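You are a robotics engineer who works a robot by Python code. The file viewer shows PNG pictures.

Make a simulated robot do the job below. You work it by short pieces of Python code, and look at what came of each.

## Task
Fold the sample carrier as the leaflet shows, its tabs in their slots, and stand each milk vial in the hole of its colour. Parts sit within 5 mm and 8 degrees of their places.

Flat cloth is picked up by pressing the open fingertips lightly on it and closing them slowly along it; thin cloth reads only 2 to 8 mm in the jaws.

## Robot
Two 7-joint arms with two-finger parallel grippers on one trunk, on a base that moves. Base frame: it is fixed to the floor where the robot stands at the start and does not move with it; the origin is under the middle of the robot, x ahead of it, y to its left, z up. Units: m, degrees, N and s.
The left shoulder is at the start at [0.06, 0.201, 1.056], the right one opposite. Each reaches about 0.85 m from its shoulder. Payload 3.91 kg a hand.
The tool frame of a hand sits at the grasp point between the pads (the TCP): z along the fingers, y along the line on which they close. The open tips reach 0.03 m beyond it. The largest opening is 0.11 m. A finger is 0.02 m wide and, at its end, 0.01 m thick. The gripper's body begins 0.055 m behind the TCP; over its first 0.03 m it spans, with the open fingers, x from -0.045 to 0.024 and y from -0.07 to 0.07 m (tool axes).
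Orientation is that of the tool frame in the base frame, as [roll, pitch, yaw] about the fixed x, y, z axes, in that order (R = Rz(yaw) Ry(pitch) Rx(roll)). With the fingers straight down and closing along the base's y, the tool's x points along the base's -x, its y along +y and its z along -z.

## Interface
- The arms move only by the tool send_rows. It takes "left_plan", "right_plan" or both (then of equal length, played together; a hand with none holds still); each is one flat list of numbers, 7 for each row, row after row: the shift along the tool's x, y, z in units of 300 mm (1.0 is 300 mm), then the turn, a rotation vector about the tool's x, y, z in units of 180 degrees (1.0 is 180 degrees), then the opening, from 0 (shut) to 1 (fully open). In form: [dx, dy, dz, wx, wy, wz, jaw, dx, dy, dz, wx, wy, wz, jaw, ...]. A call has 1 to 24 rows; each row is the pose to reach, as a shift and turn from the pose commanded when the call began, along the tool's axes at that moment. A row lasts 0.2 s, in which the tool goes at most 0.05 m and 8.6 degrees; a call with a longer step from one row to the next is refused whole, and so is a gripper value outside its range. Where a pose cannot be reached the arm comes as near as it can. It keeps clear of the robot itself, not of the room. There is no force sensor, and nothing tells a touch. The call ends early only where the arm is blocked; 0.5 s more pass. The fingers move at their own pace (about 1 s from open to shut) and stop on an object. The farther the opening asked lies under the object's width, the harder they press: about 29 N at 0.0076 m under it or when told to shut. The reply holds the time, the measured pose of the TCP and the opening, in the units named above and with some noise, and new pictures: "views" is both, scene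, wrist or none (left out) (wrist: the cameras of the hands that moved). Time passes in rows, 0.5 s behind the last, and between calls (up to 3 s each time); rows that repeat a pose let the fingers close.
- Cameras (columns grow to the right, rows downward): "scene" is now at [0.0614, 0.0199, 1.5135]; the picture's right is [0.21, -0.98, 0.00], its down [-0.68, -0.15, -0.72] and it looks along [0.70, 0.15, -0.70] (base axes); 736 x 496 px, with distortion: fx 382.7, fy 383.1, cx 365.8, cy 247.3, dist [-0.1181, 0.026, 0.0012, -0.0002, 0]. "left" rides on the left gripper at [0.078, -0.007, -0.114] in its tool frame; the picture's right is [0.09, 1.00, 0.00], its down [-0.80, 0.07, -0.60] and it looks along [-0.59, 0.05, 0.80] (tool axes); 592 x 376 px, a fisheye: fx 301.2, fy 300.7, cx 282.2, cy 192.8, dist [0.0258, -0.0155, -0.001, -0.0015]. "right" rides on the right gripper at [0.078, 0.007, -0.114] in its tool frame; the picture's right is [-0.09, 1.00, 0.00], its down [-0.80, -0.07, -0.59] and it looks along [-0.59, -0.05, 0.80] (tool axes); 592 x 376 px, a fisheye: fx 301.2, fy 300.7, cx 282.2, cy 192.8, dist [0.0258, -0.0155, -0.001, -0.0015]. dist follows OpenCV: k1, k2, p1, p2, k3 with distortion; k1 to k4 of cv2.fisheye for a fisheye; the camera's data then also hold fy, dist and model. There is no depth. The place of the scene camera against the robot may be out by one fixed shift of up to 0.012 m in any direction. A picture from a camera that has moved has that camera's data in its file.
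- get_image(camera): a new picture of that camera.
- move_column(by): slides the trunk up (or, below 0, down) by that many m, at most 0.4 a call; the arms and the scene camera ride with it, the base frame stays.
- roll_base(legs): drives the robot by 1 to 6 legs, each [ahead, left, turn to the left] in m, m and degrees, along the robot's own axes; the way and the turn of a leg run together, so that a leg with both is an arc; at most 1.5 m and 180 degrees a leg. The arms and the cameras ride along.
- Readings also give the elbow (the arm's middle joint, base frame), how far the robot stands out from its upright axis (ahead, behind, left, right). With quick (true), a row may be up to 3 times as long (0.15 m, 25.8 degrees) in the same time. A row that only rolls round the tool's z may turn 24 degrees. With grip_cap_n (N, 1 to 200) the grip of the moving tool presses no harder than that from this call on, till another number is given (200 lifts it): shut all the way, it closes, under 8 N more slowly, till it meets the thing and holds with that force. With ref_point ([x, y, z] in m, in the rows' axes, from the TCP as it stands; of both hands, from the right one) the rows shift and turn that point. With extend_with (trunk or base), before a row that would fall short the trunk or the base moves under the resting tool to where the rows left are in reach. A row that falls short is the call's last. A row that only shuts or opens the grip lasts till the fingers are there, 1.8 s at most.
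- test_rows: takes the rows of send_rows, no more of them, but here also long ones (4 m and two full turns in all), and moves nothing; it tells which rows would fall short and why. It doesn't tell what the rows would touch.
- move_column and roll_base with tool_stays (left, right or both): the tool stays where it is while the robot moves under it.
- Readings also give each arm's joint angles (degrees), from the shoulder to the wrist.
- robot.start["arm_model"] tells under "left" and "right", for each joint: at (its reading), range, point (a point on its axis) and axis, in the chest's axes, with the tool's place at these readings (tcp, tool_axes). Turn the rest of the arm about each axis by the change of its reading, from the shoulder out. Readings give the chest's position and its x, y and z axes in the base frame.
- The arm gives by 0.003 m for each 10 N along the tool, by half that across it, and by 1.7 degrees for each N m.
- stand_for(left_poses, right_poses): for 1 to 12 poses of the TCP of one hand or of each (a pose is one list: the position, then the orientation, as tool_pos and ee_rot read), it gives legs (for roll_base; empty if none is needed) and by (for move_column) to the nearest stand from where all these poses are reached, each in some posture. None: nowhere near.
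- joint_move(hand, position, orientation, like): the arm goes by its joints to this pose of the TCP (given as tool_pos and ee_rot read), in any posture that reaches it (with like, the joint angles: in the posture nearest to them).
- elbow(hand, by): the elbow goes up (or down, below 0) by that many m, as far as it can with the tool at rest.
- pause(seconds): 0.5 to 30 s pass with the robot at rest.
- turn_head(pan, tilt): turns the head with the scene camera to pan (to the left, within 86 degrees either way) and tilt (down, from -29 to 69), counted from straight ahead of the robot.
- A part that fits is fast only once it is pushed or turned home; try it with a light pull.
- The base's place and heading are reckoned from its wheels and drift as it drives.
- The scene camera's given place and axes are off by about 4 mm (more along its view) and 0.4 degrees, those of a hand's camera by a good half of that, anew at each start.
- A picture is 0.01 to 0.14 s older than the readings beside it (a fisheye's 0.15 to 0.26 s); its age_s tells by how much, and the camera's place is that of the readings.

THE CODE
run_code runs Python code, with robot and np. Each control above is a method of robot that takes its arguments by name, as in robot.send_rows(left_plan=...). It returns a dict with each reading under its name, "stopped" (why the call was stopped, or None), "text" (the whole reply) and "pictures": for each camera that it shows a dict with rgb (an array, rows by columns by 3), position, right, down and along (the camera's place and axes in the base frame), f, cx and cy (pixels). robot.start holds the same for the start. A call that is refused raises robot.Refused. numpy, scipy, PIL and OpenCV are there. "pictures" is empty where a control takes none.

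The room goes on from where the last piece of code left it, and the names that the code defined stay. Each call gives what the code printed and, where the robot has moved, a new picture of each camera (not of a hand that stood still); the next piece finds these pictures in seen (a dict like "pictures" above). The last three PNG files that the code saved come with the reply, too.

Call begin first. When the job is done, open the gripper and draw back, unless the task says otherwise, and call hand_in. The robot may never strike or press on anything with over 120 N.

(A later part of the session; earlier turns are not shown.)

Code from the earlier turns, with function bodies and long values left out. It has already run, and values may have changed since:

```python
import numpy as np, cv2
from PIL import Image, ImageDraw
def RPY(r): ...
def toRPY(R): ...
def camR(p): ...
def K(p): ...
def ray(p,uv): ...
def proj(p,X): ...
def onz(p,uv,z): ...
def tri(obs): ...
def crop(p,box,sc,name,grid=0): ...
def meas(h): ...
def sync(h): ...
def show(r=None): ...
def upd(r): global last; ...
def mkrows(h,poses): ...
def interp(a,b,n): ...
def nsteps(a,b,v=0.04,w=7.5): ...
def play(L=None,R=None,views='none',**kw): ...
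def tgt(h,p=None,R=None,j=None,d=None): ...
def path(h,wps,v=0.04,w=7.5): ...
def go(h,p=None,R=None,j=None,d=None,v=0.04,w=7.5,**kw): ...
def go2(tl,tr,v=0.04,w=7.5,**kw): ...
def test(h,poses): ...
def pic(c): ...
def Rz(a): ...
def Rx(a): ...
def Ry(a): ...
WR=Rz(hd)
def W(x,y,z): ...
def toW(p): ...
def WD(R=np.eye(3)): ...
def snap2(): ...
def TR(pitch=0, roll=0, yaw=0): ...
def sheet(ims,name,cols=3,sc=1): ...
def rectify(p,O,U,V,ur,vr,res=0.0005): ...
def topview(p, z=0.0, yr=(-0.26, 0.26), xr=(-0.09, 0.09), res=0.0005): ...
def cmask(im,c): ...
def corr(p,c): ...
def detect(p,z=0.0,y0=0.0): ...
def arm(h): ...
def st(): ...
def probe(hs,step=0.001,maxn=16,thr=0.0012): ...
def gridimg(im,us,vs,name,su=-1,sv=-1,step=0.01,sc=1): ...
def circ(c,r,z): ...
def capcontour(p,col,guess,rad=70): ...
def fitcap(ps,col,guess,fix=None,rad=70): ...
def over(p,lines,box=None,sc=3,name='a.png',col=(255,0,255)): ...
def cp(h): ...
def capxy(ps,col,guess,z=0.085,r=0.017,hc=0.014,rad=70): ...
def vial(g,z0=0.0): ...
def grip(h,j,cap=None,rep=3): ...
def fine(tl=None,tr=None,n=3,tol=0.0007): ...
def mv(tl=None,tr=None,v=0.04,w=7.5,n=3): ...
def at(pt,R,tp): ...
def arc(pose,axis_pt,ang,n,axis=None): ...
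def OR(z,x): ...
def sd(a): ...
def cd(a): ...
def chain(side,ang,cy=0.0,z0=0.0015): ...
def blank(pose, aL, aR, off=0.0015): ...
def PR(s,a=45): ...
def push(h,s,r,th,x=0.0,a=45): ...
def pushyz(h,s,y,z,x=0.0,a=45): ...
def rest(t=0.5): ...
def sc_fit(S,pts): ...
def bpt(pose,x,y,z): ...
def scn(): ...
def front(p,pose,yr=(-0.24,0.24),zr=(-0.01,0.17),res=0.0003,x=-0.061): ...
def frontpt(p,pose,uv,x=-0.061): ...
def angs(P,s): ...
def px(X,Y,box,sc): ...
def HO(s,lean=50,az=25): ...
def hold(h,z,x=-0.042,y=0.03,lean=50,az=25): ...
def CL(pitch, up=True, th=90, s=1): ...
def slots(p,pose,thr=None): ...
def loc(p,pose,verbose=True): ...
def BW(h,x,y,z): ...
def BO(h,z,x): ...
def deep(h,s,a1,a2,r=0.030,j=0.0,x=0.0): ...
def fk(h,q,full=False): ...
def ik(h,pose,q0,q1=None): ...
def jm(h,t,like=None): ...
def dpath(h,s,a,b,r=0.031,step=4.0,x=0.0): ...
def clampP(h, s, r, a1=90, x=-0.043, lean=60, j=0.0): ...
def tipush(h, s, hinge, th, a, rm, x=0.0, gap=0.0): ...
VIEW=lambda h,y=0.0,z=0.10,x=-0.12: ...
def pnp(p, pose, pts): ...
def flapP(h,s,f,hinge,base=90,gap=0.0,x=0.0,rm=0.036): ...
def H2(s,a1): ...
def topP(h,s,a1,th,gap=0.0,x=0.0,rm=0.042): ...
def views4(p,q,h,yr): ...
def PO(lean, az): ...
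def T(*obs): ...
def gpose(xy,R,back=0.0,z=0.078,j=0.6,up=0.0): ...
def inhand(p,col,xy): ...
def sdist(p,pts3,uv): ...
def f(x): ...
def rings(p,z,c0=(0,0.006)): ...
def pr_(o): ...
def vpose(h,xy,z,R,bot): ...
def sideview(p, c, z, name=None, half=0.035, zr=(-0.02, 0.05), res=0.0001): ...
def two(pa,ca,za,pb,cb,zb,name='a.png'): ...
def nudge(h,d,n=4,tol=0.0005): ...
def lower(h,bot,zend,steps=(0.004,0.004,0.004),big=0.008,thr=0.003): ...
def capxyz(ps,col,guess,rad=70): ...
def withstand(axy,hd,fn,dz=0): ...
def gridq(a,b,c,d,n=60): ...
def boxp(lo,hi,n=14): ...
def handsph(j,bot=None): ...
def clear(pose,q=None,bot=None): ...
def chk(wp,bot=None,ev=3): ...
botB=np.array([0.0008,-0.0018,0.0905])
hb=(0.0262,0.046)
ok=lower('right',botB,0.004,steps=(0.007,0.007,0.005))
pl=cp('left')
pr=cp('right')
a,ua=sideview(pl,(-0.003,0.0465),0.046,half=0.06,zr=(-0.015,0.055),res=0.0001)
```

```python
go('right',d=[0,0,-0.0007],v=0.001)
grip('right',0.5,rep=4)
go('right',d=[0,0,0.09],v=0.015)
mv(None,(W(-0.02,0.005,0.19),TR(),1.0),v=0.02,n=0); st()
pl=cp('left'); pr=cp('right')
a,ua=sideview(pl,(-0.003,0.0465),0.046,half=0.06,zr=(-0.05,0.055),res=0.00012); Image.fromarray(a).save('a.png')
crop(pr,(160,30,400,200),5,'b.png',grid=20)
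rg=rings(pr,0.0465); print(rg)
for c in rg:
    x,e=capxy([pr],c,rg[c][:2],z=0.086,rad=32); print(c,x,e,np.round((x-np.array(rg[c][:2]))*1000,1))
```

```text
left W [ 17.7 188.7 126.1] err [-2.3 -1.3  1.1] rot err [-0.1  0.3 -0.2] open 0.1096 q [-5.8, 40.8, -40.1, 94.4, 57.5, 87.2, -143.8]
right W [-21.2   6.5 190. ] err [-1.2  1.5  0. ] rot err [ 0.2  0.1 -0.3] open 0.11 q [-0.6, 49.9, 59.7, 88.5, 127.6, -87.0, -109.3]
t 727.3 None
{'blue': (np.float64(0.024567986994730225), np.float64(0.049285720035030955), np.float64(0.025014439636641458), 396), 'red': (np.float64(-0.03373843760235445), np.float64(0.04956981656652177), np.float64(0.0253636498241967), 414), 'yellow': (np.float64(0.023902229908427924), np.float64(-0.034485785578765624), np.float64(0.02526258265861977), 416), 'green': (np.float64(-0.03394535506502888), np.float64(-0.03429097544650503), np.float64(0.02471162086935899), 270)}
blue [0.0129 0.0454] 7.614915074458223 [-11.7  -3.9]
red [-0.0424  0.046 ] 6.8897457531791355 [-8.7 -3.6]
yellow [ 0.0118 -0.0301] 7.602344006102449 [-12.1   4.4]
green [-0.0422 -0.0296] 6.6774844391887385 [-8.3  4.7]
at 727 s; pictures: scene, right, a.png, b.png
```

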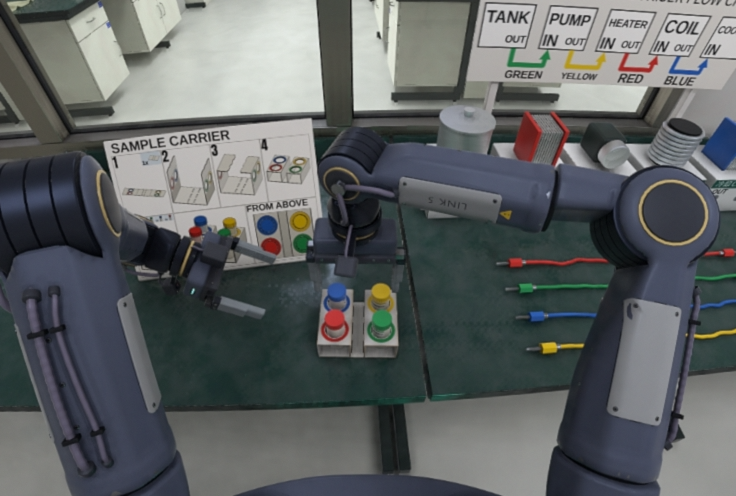

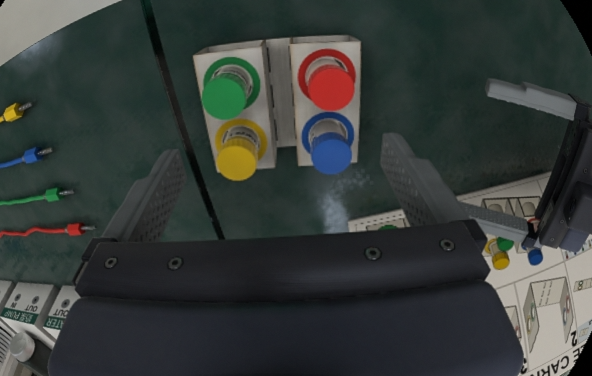

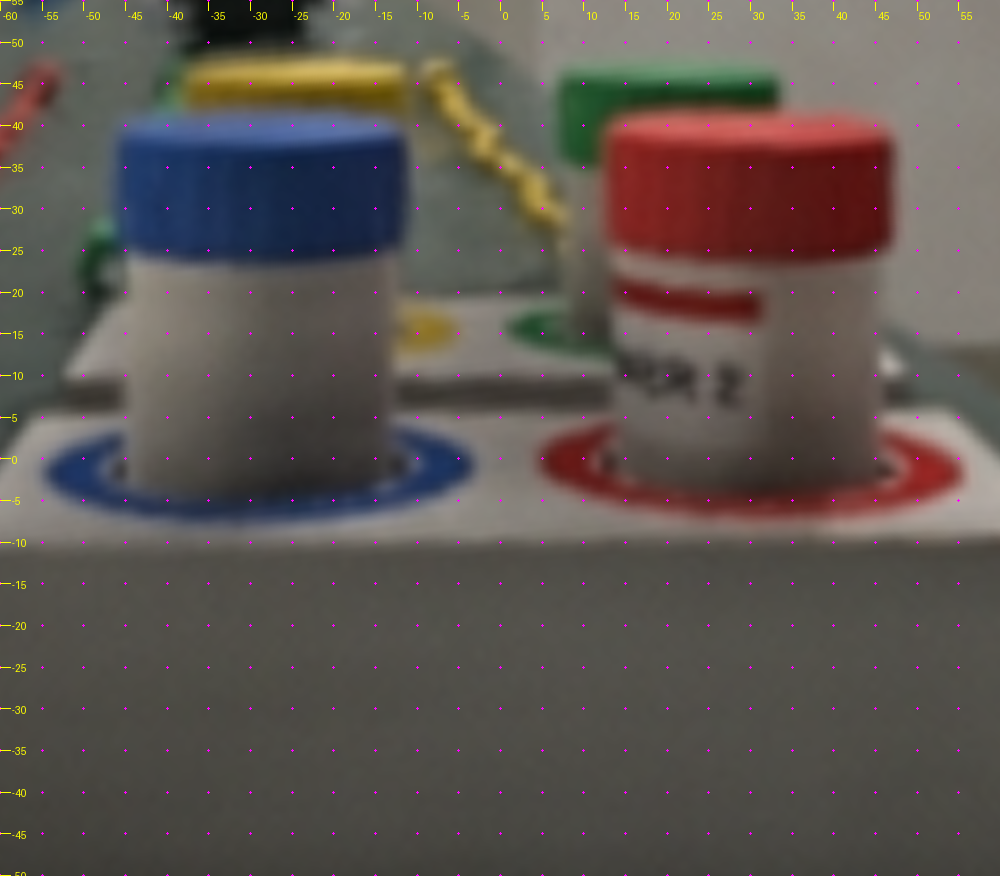

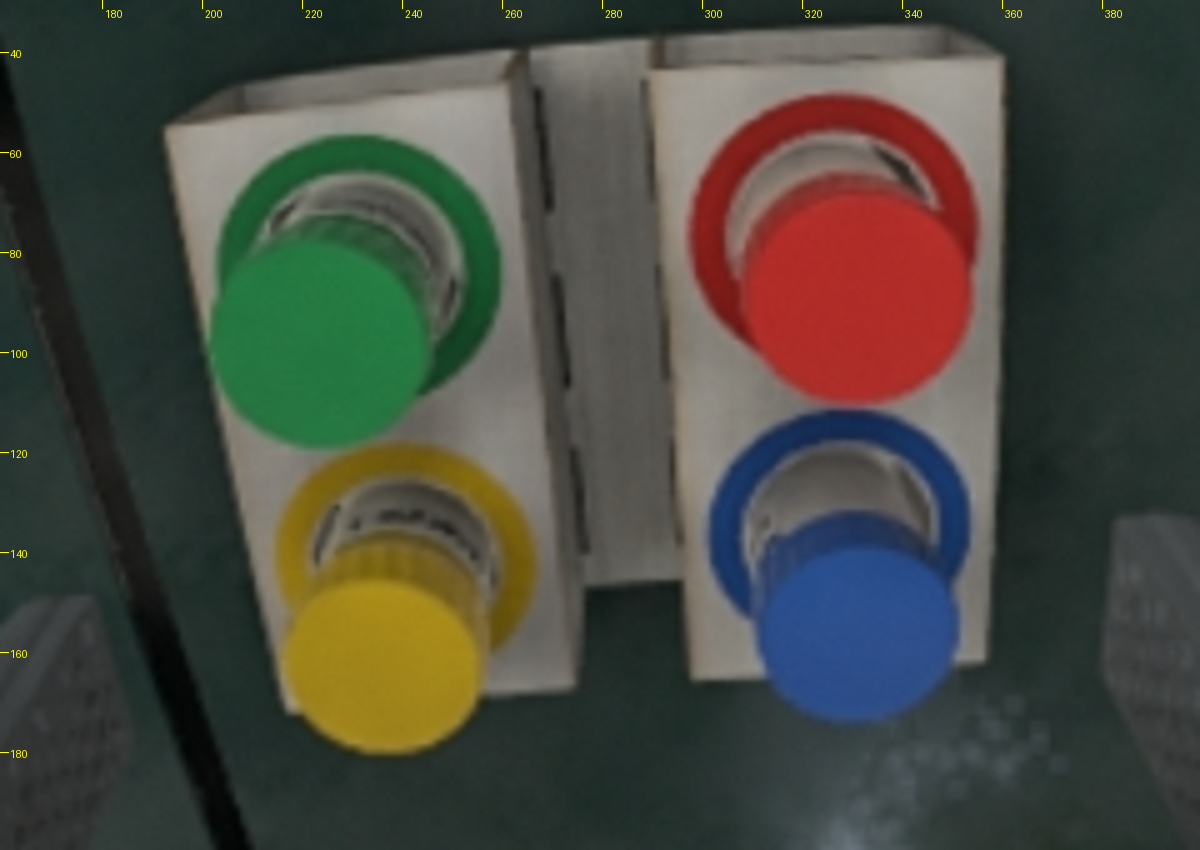

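```python
over(pr,[circ(rg[c][:2],0.017,0.0865) for c in rg],(160,30,400,200),4,'b.png')
wp=[(W(-0.06,0.0,0.19),PO(45,5),1.0),(W(-0.095,0.003,0.115),PO(60,3),1.0)]
t=test('right',wp); print(t)
if 'every row' in t:
    sync('right'); play(R=path('right',wp,v=0.02)); st()
    pr=cp('right')
    a,ua=sideview(pr,(-0.034,0.006),0.0,half=0.095,zr=(-0.02,0.1),res=0.00015); Image.fromarray(a).save('a.png')
```

```text
every row is in reach
left W [ 17.4 188.9 126.2] err [-2.6 -1.1  1.2] rot err [-0.1  0.3 -0.2] open 0.1096 q [-5.7, 40.9, -40.0, 94.4, 57.5, 87.2, -143.9]
right W [-95.8   2.1 117.1] err [-0.8 -0.9  2.1] rot err [-0.2 -0.3  0.3] open 0.11 q [-24.3, 52.3, 40.3, 137.5, 63.9, -89.5, -36.2]
t 730.2 None
at 730 s; pictures: scene, right, b.png, a.png
```

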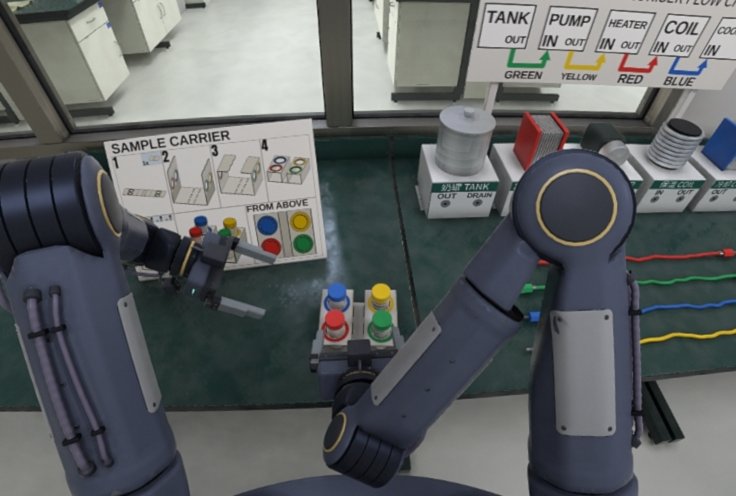

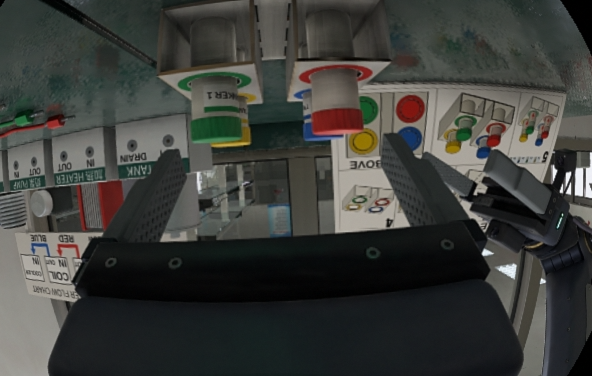

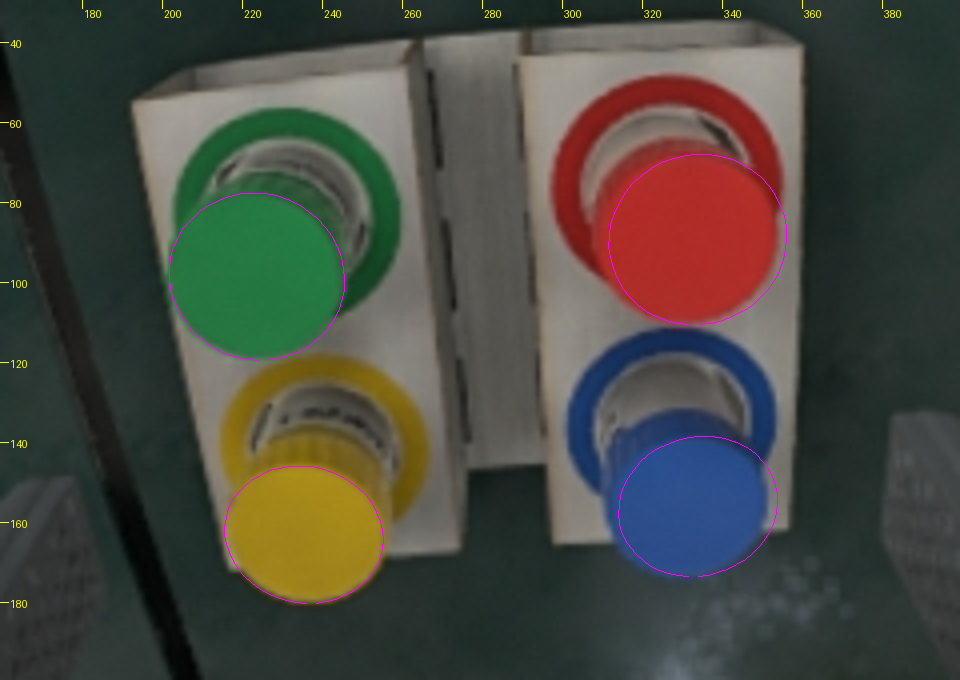

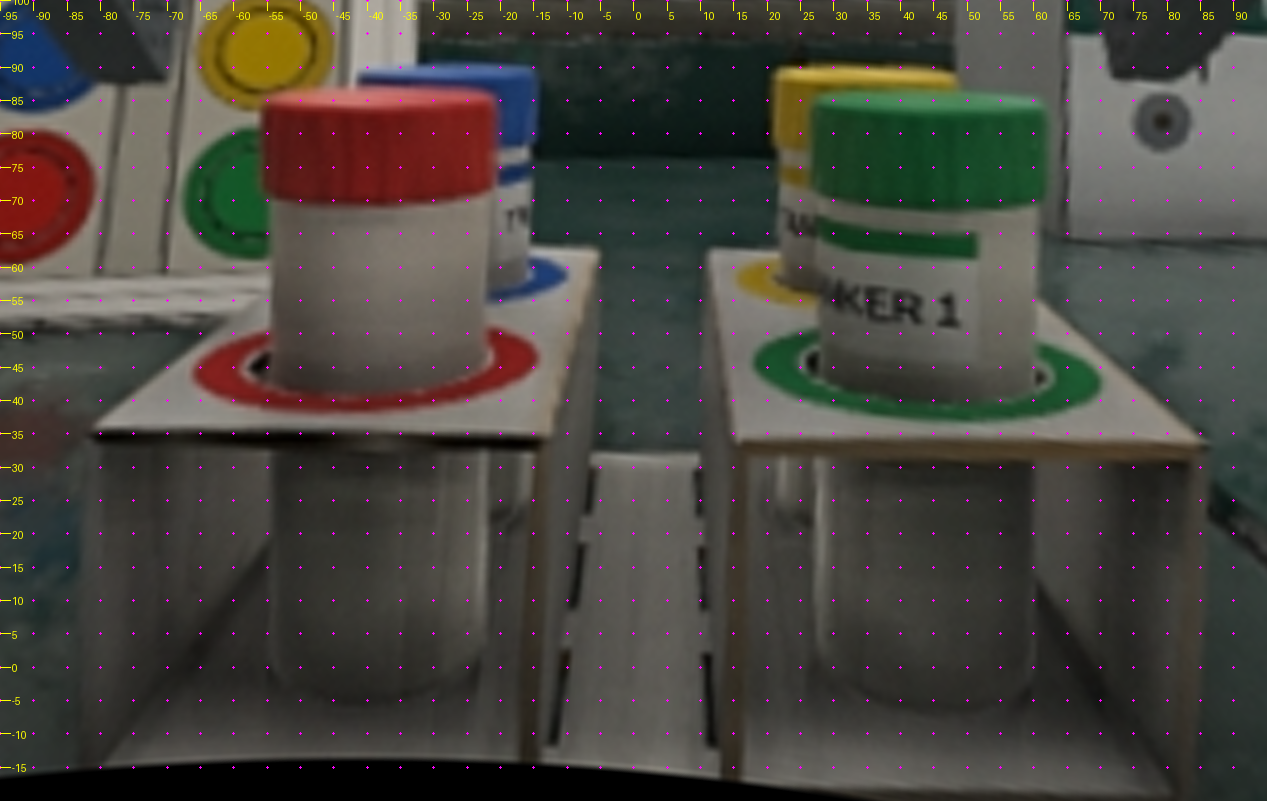

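```python
wr=[(W(-0.09,-0.01,0.2),PO(50,5),1.0),(W(-0.08,-0.28,0.25),PO(25,10),1.0)]
wl=[(W(-0.01,0.25,0.19),PO(50,-90),1.0),(W(-0.1,0.38,0.24),PO(25,-80),1.0)]
print(test('right',wr),test('left',wl))
sync('right'); sync('left'); play(L=path('left',wl,v=0.03),R=path('right',wr,v=0.03)); rest(5); st()
ps=scn(); crop(ps,(290,260,430,375),8,'a.png'); print(rings(ps,0.048))
```

```text
every row is in reach every row is in reach
left W [-98.9 379.5 238.6] err [ 1.1 -0.5 -1.4] rot err [ 0.1 -0.1  0.1] open 0.1096 q [-23.4, 6.6, -63.5, 93.5, 12.3, 83.2, -122.0]
right W [ -80.3 -282.   250.2] err [-0.3 -2.   0.2] rot err [0.  0.5 0. ] open 0.11 q [-37.8, -15.9, -29.3, 119.3, 149.1, -55.1, -172.8]
t 738.7 None
{'blue': (np.float64(0.026465491034622615), np.float64(0.04739219086848732), np.float64(0.02461538849694809), 293), 'red': (np.float64(-0.03202703633486856), np.float64(0.048122215442734075), np.float64(0.02476040846698764), 424), 'yellow': (np.float64(0.025059185047911846), np.float64(-0.03704282452476958), np.float64(0.024737423254620645), 301), 'green': (np.float64(-0.03366571675798163), np.float64(-0.03614110970443288), np.float64(0.0237400134570198), 343)}
at 739 s; pictures: scene, right, left, a.png
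```

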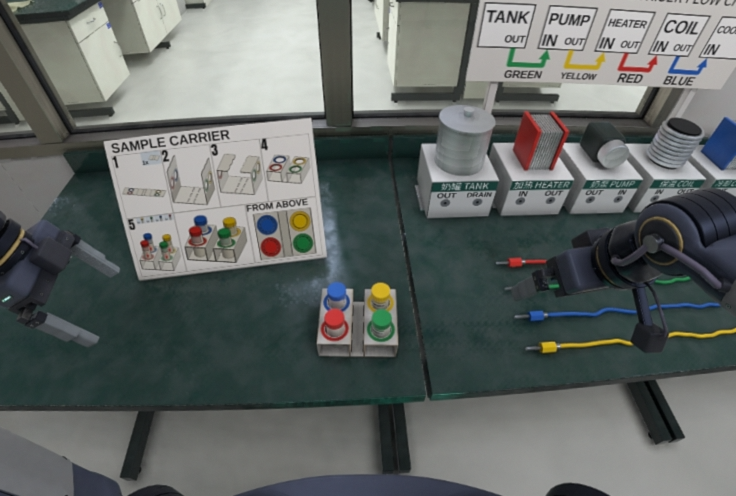

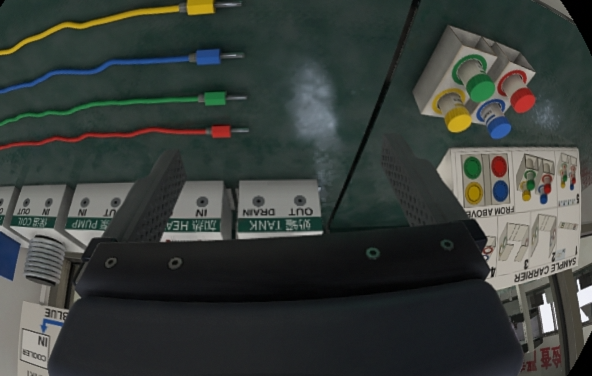

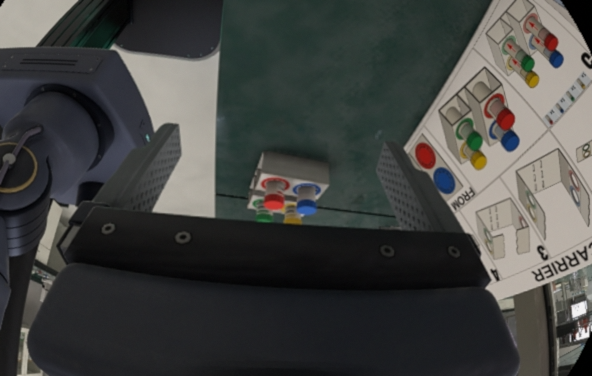

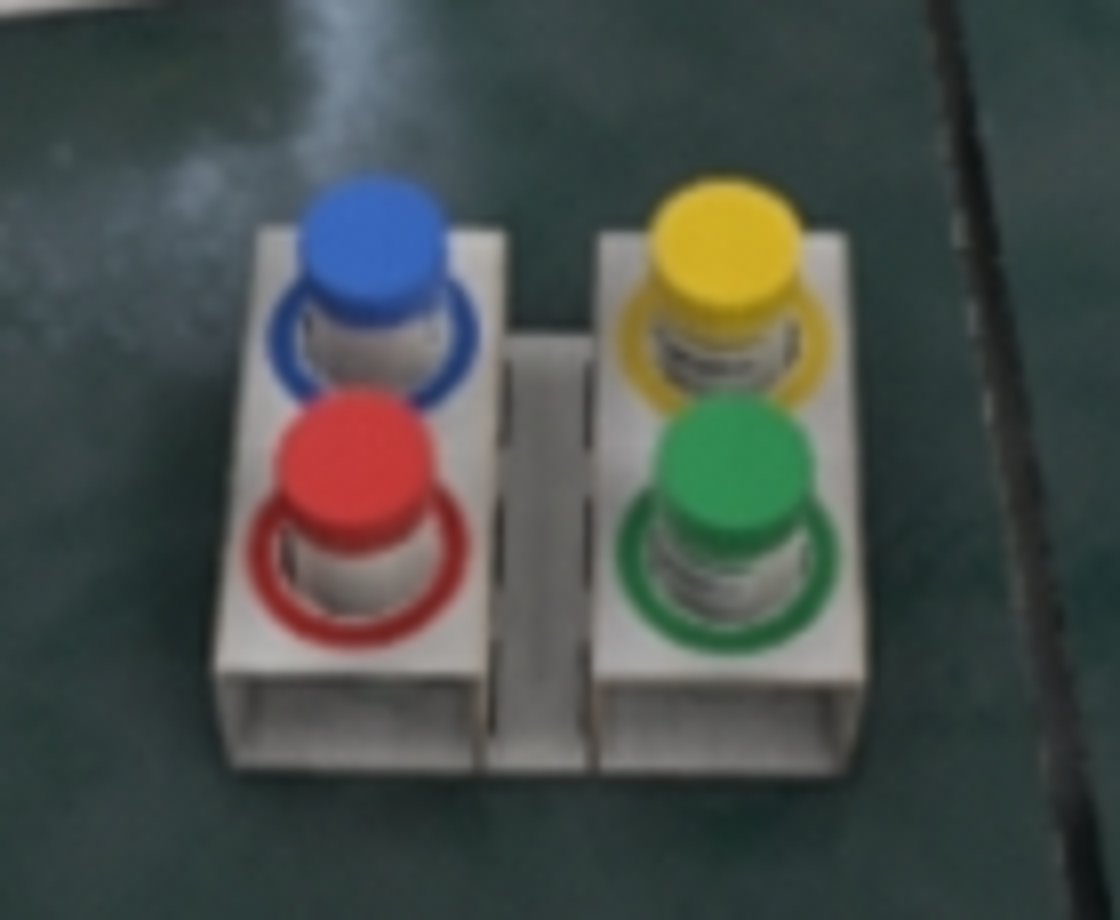

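Request:
hand_in()

```text
Handed in.
```

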